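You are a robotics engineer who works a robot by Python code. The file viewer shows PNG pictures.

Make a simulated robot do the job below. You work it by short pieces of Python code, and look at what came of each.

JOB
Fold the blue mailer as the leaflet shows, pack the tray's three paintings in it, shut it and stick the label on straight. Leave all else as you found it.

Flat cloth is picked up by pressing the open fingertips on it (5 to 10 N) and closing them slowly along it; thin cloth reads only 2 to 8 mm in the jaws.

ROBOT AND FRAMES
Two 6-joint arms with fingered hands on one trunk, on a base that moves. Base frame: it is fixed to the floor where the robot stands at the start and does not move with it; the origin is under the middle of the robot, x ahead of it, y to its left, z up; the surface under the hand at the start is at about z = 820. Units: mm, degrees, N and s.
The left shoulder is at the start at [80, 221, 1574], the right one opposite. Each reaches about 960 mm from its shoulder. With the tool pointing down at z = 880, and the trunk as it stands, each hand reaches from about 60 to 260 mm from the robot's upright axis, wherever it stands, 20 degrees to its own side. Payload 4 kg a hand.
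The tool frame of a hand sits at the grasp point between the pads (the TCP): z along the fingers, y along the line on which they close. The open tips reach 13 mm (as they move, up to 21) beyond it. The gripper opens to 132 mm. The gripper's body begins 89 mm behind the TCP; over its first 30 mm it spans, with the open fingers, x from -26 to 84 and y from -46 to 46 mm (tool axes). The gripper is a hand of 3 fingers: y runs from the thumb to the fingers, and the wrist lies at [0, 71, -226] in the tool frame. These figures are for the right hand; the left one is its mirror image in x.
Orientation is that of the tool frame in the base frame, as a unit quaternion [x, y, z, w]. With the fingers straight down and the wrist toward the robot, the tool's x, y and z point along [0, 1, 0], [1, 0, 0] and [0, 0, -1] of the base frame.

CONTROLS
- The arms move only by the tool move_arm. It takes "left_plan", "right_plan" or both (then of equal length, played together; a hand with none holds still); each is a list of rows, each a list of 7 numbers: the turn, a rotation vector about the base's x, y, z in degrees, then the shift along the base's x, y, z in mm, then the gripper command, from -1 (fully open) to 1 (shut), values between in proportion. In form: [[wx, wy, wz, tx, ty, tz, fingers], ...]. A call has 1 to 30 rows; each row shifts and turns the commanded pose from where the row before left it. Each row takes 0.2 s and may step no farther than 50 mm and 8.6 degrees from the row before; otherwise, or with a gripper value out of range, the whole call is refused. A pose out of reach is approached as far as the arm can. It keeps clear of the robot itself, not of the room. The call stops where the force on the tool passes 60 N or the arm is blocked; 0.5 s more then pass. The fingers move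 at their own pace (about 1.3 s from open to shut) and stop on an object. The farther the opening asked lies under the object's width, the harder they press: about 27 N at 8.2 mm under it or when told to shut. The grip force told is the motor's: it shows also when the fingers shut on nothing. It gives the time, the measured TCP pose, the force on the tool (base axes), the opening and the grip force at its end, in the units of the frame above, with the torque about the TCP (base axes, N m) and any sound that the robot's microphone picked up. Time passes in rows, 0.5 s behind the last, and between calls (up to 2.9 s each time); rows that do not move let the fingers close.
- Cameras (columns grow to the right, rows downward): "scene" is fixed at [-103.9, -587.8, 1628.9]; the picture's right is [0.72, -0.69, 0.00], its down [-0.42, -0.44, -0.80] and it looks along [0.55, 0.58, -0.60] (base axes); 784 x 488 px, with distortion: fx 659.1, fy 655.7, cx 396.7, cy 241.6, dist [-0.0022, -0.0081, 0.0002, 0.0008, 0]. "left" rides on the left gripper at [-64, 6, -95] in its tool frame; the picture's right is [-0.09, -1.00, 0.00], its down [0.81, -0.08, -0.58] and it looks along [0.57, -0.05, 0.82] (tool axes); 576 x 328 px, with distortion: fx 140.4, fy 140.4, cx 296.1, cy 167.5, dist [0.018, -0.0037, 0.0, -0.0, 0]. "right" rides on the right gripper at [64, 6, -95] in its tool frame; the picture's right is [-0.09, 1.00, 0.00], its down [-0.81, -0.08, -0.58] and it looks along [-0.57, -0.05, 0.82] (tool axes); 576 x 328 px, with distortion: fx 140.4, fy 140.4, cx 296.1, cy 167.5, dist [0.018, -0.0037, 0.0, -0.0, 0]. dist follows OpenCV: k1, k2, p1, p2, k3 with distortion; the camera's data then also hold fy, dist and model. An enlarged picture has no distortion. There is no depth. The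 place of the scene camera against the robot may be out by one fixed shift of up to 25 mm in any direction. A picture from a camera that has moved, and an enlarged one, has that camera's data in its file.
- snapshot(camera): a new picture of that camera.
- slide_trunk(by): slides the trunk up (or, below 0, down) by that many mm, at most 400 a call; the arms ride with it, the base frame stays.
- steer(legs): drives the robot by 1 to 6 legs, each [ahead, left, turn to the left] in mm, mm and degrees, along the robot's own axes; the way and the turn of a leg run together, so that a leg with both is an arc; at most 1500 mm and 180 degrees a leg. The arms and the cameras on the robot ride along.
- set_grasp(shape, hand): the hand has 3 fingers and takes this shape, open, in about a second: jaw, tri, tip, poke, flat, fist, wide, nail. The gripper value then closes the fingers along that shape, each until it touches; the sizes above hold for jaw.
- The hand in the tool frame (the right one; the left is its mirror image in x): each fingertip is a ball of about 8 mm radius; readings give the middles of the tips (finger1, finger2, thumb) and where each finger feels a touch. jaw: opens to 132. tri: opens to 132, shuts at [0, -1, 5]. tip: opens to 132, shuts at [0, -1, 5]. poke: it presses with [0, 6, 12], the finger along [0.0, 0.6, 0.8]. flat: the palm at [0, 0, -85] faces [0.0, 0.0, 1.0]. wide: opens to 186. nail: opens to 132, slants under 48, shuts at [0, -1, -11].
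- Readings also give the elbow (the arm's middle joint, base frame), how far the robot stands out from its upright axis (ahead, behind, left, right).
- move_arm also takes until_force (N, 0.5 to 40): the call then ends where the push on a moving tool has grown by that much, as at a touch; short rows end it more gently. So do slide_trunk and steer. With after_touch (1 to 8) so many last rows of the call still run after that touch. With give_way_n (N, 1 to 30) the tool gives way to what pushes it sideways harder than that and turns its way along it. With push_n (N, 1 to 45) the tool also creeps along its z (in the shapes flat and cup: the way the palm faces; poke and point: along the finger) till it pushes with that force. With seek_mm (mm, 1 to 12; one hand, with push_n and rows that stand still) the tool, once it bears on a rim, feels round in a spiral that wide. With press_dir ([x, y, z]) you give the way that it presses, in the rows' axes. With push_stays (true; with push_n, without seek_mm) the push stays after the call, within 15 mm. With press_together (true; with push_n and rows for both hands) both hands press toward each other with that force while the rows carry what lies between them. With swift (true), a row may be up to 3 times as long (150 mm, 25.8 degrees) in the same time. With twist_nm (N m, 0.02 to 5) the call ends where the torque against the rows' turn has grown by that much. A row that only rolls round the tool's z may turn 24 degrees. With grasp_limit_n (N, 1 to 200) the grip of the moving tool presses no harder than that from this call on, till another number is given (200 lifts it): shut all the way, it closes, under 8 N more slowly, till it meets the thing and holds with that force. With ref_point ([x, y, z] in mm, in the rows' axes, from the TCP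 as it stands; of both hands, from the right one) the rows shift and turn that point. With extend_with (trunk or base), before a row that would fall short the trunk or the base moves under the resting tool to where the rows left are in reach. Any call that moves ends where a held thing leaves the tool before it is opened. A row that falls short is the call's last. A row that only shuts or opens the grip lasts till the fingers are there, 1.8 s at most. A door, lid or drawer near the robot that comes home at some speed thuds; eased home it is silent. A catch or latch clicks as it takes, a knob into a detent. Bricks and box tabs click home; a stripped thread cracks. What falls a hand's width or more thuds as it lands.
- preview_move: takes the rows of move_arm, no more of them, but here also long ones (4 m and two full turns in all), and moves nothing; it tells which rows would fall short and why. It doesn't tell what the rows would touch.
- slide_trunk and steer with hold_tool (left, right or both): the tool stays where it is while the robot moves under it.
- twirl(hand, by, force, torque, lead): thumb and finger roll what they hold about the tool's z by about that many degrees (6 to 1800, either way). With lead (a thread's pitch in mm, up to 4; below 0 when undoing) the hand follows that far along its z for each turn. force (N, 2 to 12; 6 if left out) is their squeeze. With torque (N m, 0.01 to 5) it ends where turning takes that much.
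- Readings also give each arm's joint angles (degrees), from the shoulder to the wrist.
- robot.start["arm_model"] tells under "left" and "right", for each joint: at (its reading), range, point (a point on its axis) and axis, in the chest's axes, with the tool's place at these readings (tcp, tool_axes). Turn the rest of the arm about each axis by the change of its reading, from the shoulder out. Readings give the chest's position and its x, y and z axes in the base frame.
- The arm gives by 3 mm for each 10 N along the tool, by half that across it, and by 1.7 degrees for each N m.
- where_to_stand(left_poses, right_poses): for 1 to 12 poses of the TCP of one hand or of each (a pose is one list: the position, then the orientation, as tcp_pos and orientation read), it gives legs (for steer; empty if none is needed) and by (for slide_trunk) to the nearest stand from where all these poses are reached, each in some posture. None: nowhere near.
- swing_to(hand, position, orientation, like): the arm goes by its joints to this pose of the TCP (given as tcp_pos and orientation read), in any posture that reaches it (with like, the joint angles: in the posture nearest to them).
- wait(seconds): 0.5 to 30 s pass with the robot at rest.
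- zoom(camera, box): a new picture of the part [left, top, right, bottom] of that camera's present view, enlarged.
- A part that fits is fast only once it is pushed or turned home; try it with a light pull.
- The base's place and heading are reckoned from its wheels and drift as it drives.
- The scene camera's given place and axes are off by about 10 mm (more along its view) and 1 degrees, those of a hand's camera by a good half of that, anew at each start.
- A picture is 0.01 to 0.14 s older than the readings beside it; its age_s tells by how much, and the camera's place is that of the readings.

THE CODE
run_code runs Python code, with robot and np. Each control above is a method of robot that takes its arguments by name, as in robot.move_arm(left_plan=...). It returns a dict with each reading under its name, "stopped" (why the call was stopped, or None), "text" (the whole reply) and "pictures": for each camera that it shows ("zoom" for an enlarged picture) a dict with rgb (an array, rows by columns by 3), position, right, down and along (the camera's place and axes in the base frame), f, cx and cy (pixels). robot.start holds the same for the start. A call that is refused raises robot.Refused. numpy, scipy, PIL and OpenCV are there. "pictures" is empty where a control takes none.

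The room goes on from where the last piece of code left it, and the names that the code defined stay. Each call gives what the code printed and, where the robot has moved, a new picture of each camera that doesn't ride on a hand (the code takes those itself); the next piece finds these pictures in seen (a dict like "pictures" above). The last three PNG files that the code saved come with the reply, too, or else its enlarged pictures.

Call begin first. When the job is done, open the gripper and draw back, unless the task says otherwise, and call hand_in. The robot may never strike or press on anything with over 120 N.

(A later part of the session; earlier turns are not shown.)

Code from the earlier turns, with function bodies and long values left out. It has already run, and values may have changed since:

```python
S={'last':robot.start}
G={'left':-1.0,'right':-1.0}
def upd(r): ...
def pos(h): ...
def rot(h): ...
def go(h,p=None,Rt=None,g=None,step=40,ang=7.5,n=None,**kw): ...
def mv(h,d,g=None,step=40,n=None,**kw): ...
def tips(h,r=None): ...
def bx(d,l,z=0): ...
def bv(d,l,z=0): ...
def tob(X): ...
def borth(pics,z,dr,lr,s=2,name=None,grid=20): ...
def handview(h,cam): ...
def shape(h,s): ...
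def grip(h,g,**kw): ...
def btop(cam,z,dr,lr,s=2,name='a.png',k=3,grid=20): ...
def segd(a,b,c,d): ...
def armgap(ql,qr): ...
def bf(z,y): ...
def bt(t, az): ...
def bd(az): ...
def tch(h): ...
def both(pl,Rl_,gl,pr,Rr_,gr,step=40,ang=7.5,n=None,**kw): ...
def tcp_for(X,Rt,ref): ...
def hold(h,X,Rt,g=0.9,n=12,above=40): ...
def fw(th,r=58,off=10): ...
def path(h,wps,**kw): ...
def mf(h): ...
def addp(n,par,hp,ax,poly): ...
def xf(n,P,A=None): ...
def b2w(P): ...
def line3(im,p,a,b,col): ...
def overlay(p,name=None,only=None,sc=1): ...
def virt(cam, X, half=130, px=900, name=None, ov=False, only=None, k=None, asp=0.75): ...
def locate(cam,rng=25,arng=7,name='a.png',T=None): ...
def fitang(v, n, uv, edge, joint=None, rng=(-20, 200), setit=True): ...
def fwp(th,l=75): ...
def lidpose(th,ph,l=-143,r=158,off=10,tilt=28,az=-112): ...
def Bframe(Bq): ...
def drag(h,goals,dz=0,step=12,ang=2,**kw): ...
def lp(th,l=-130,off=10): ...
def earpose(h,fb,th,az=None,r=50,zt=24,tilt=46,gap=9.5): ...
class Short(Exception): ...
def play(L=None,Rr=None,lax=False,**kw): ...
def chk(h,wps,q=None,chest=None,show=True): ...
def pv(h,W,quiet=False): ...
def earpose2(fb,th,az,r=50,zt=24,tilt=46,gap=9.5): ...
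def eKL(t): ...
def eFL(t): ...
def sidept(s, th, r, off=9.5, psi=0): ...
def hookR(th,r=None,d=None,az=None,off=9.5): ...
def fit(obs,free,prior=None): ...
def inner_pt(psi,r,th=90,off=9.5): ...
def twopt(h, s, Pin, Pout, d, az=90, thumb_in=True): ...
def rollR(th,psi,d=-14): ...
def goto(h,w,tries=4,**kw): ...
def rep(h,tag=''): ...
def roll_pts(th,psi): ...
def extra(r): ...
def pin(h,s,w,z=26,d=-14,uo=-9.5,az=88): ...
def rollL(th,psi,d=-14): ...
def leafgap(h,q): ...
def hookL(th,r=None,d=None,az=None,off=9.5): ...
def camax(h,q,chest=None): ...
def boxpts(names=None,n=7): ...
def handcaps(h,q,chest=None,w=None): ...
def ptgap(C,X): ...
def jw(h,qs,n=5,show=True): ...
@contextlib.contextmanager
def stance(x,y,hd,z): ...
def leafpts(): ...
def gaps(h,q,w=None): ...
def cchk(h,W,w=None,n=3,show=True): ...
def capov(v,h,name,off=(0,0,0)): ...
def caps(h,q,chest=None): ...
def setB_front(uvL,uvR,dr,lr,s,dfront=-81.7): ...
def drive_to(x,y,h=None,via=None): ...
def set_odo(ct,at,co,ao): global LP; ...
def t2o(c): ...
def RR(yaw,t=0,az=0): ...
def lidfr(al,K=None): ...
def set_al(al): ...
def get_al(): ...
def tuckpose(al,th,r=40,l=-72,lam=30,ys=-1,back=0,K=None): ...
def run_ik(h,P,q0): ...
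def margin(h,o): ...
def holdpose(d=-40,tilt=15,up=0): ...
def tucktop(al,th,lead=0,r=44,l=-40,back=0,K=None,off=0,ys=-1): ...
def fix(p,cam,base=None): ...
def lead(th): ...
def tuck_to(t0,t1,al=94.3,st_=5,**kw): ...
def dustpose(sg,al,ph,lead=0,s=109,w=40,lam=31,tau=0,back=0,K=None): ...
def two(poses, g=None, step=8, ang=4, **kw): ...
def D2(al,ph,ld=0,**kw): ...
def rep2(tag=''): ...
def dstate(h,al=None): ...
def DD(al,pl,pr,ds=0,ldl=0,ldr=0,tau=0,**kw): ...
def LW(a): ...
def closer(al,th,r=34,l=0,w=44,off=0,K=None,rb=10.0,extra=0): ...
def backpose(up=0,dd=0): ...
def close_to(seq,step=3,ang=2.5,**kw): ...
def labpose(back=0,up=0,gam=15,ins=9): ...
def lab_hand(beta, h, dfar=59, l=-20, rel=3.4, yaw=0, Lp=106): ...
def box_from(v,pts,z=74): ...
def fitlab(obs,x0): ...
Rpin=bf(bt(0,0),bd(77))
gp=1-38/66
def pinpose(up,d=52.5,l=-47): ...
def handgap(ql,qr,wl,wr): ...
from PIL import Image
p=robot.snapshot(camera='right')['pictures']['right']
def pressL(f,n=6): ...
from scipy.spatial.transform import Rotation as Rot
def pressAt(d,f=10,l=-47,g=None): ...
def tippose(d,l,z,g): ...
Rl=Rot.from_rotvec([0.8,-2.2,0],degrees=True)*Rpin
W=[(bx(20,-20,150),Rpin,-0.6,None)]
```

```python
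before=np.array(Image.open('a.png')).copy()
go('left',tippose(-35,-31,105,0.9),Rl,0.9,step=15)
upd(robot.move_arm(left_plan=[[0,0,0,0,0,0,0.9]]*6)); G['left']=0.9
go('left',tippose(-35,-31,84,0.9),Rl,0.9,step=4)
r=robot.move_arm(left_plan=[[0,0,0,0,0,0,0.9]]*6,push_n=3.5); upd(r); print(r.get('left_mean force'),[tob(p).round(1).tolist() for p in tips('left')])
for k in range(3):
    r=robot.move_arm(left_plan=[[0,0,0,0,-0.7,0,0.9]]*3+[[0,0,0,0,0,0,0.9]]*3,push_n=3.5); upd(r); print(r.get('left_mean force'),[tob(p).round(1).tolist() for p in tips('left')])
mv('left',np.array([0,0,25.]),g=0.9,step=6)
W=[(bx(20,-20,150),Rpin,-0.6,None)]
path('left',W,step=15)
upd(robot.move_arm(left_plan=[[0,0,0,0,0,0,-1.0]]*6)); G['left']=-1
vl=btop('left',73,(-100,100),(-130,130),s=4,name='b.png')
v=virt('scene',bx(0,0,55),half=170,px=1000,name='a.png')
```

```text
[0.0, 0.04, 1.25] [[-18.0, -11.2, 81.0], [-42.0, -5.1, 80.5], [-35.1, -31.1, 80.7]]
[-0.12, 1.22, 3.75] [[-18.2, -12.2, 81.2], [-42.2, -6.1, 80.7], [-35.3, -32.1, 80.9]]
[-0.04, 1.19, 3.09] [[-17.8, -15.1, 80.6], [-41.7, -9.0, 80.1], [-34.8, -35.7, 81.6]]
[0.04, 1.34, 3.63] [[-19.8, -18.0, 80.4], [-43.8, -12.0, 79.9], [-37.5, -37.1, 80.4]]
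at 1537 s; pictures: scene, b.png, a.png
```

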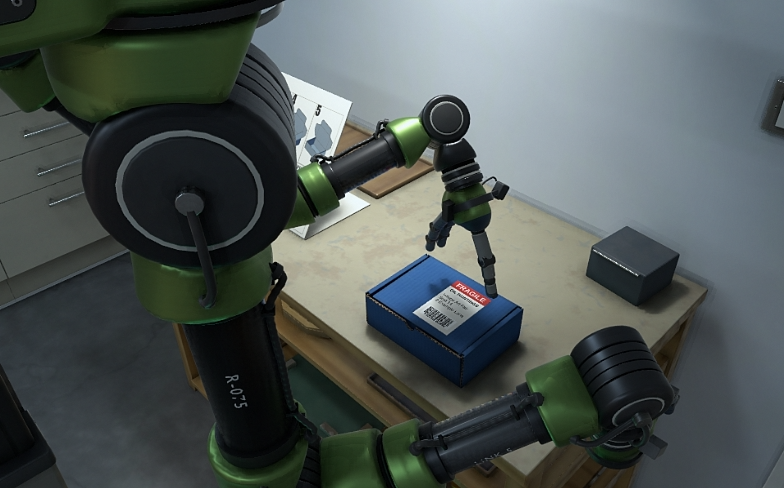

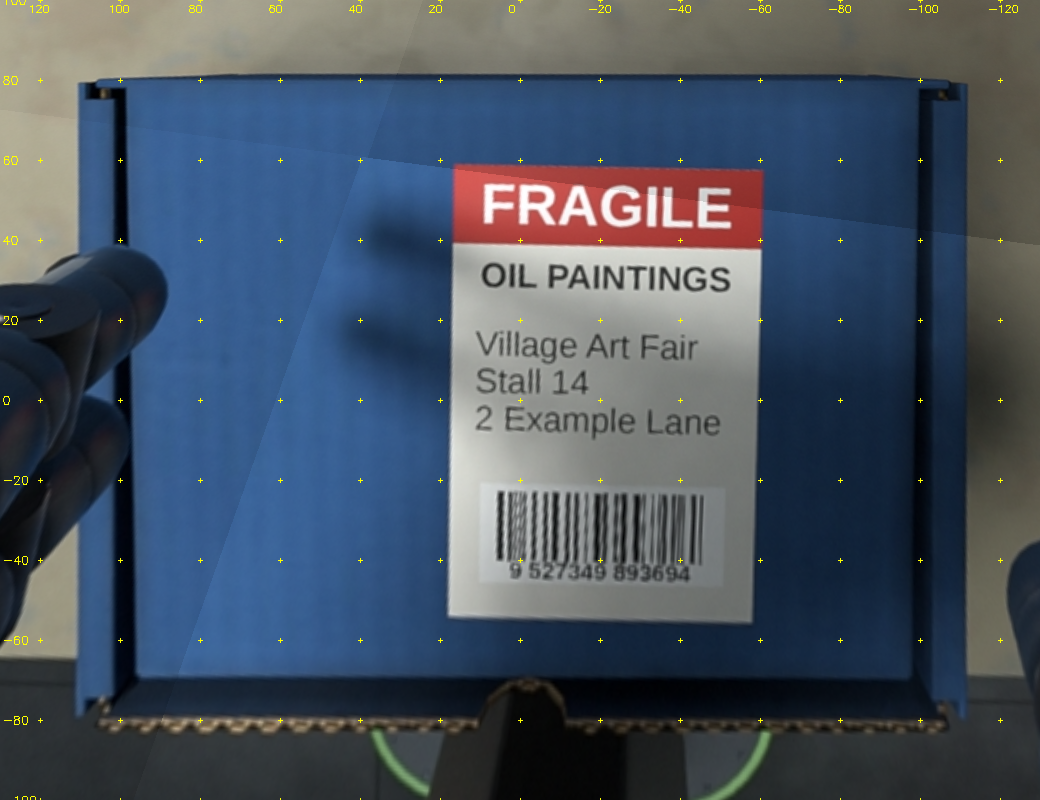

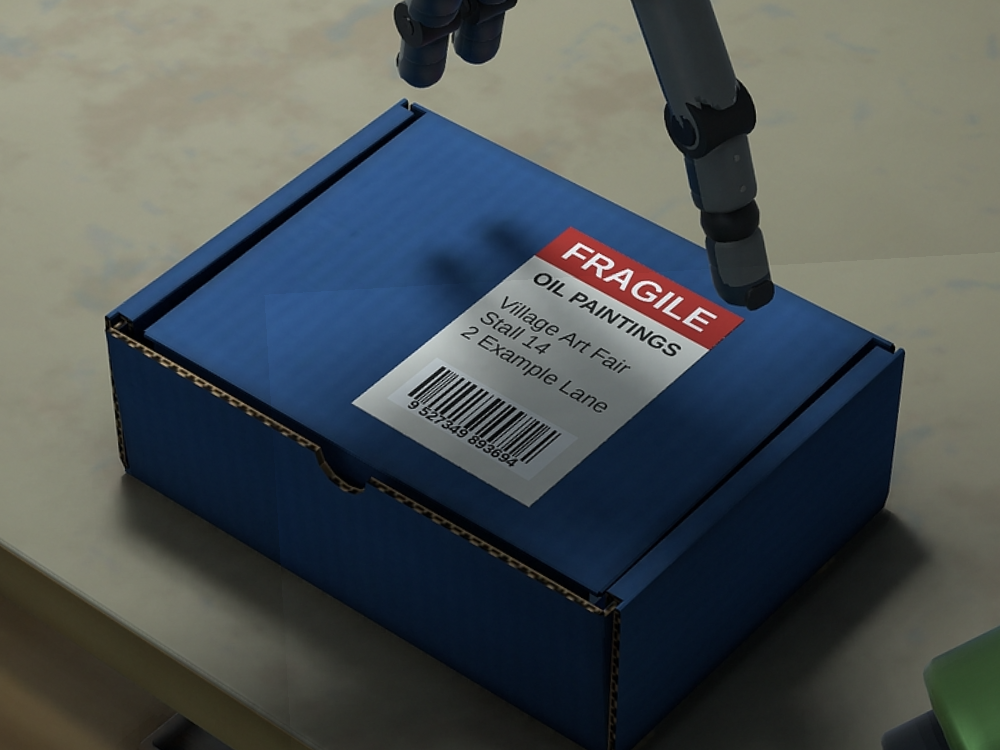

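```python
upd(robot.move_arm(right_plan=[[0,0,0,0,0,0,-1.0]]*8)); G['right']=-1
r=robot.slide_trunk(by=100); upd(r); print(r['stopped'],pos('left'),pos('right'))
W=[(np.array([480,130,1070.]),rot('left'),-1,None)]
if pv('left',W): path('left',W,step=25)
print(pos('left'),S['last']['left_joint angles'],S['last']['left_elbow'])
Image.fromarray(robot.start['pictures']['scene']['rgb']).save('a.png')
p=robot.snapshot(camera='left')['pictures']['left']; Image.fromarray(p['rgb']).resize((1152,656)).save('b.png')
p=robot.zoom(camera='scene',box=[230,60,450,250])['pictures']['zoom']; Image.fromarray(p['rgb']).save('c.png')
```

```text
None [ 524.1  -62.4 1067.5] [ 433.4 -431.4 1087.8]
every row is in reach
!! ['left hand out of reach, approached as far as the arm can: row 8 (row 8: joint 5 at its end (1 is at the shoulder); short by 7.0 mm and 0.0 degrees)']
Traceback (most recent call last):
  File "code256", line 4, in <module>
    if pv('left',W): path('left',W,step=25)
                     ~~~~^^^^^^^^^^^^^^^^^^
  File "code38", line 4, in path
    return play(**{('L' if h=='left' else 'Rr'):rows},**kw)
  File "code70", line 13, in play
    if not lax: raise Short(short[0])
                ^^^^^^^^^^^^^^^^^^^^^
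Short: left hand out of reach, approached as far as the arm can: row 8 (row 8: joint 5 at its end (1 is at the shoulder); short by 7.0 mm and 0.0 degrees)
at 1544 s; pictures: scene
```

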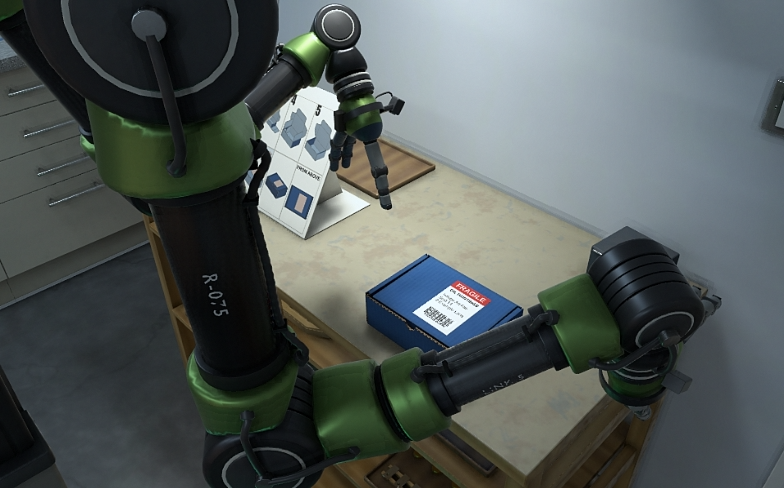

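```python
upd(robot.wait(seconds=5))
print(pos('left'),S['last']['left_joint angles'],S['last']['left_elbow'], S['last'].get('left_touch'), S['last'].get('right_touch'),S['last']['left_grip_width'],S['last']['right_grip_width'])
Image.fromarray(robot.start['pictures']['scene']['rgb']).save('a.png')
p=robot.zoom(camera='scene',box=[240,120,450,250])['pictures']['zoom']; Image.fromarray(p['rgb']).save('b.png')
p=robot.zoom(camera='scene',box=[345,235,545,365])['pictures']['zoom']; Image.fromarray(p['rgb']).save('c.png')
```

```text
[ 481.5  124.3 1069.4] [0.0, 14.2, 0.0, 101.3, 44.5, -115.5, 100.0] [174.4, 212.4, 1182.5] None None 132.0 132.2
at 1549 s; pictures: scene, a.png, b.png, c.png
```

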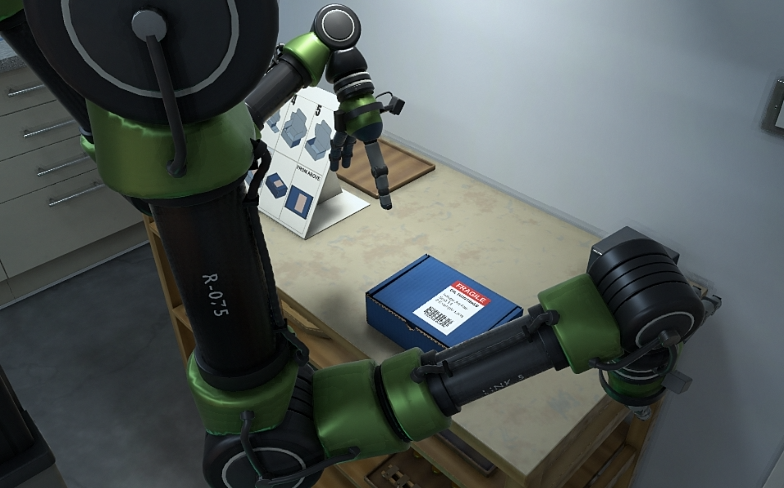

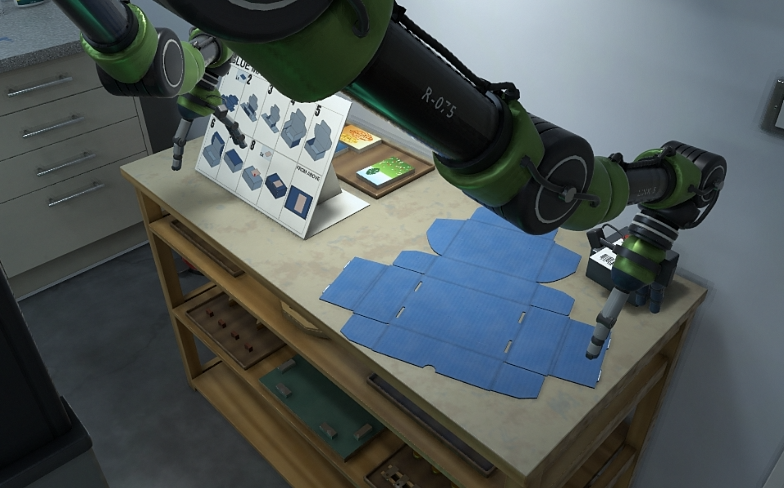

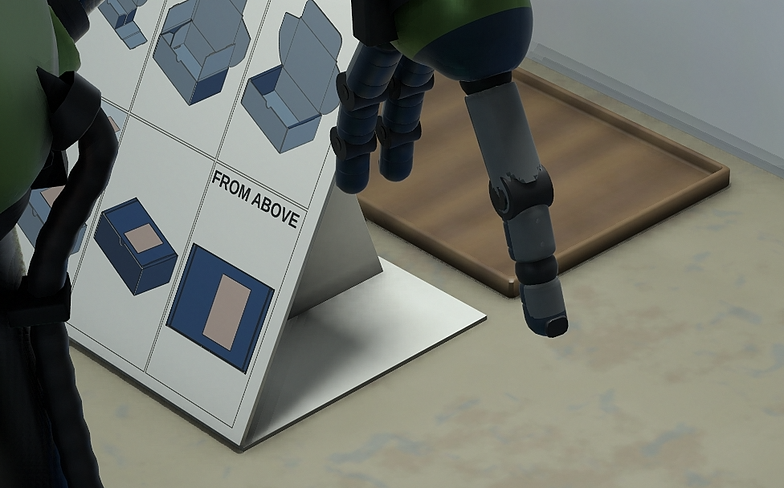

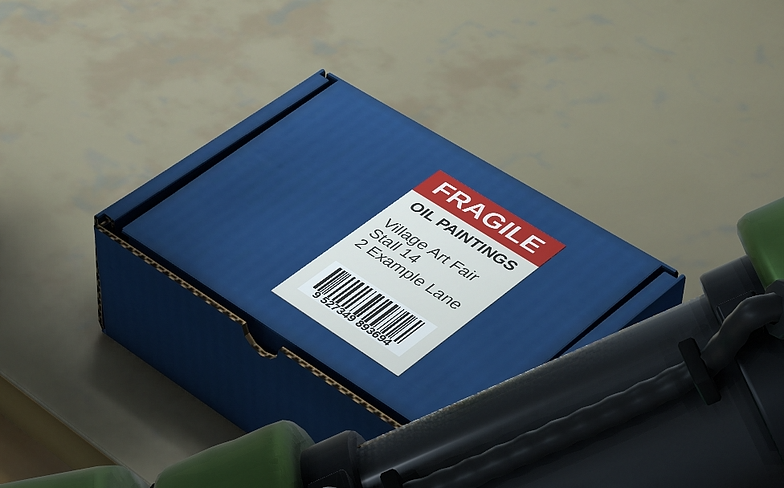

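Request:
hand_in()

```text
Handed in.
```

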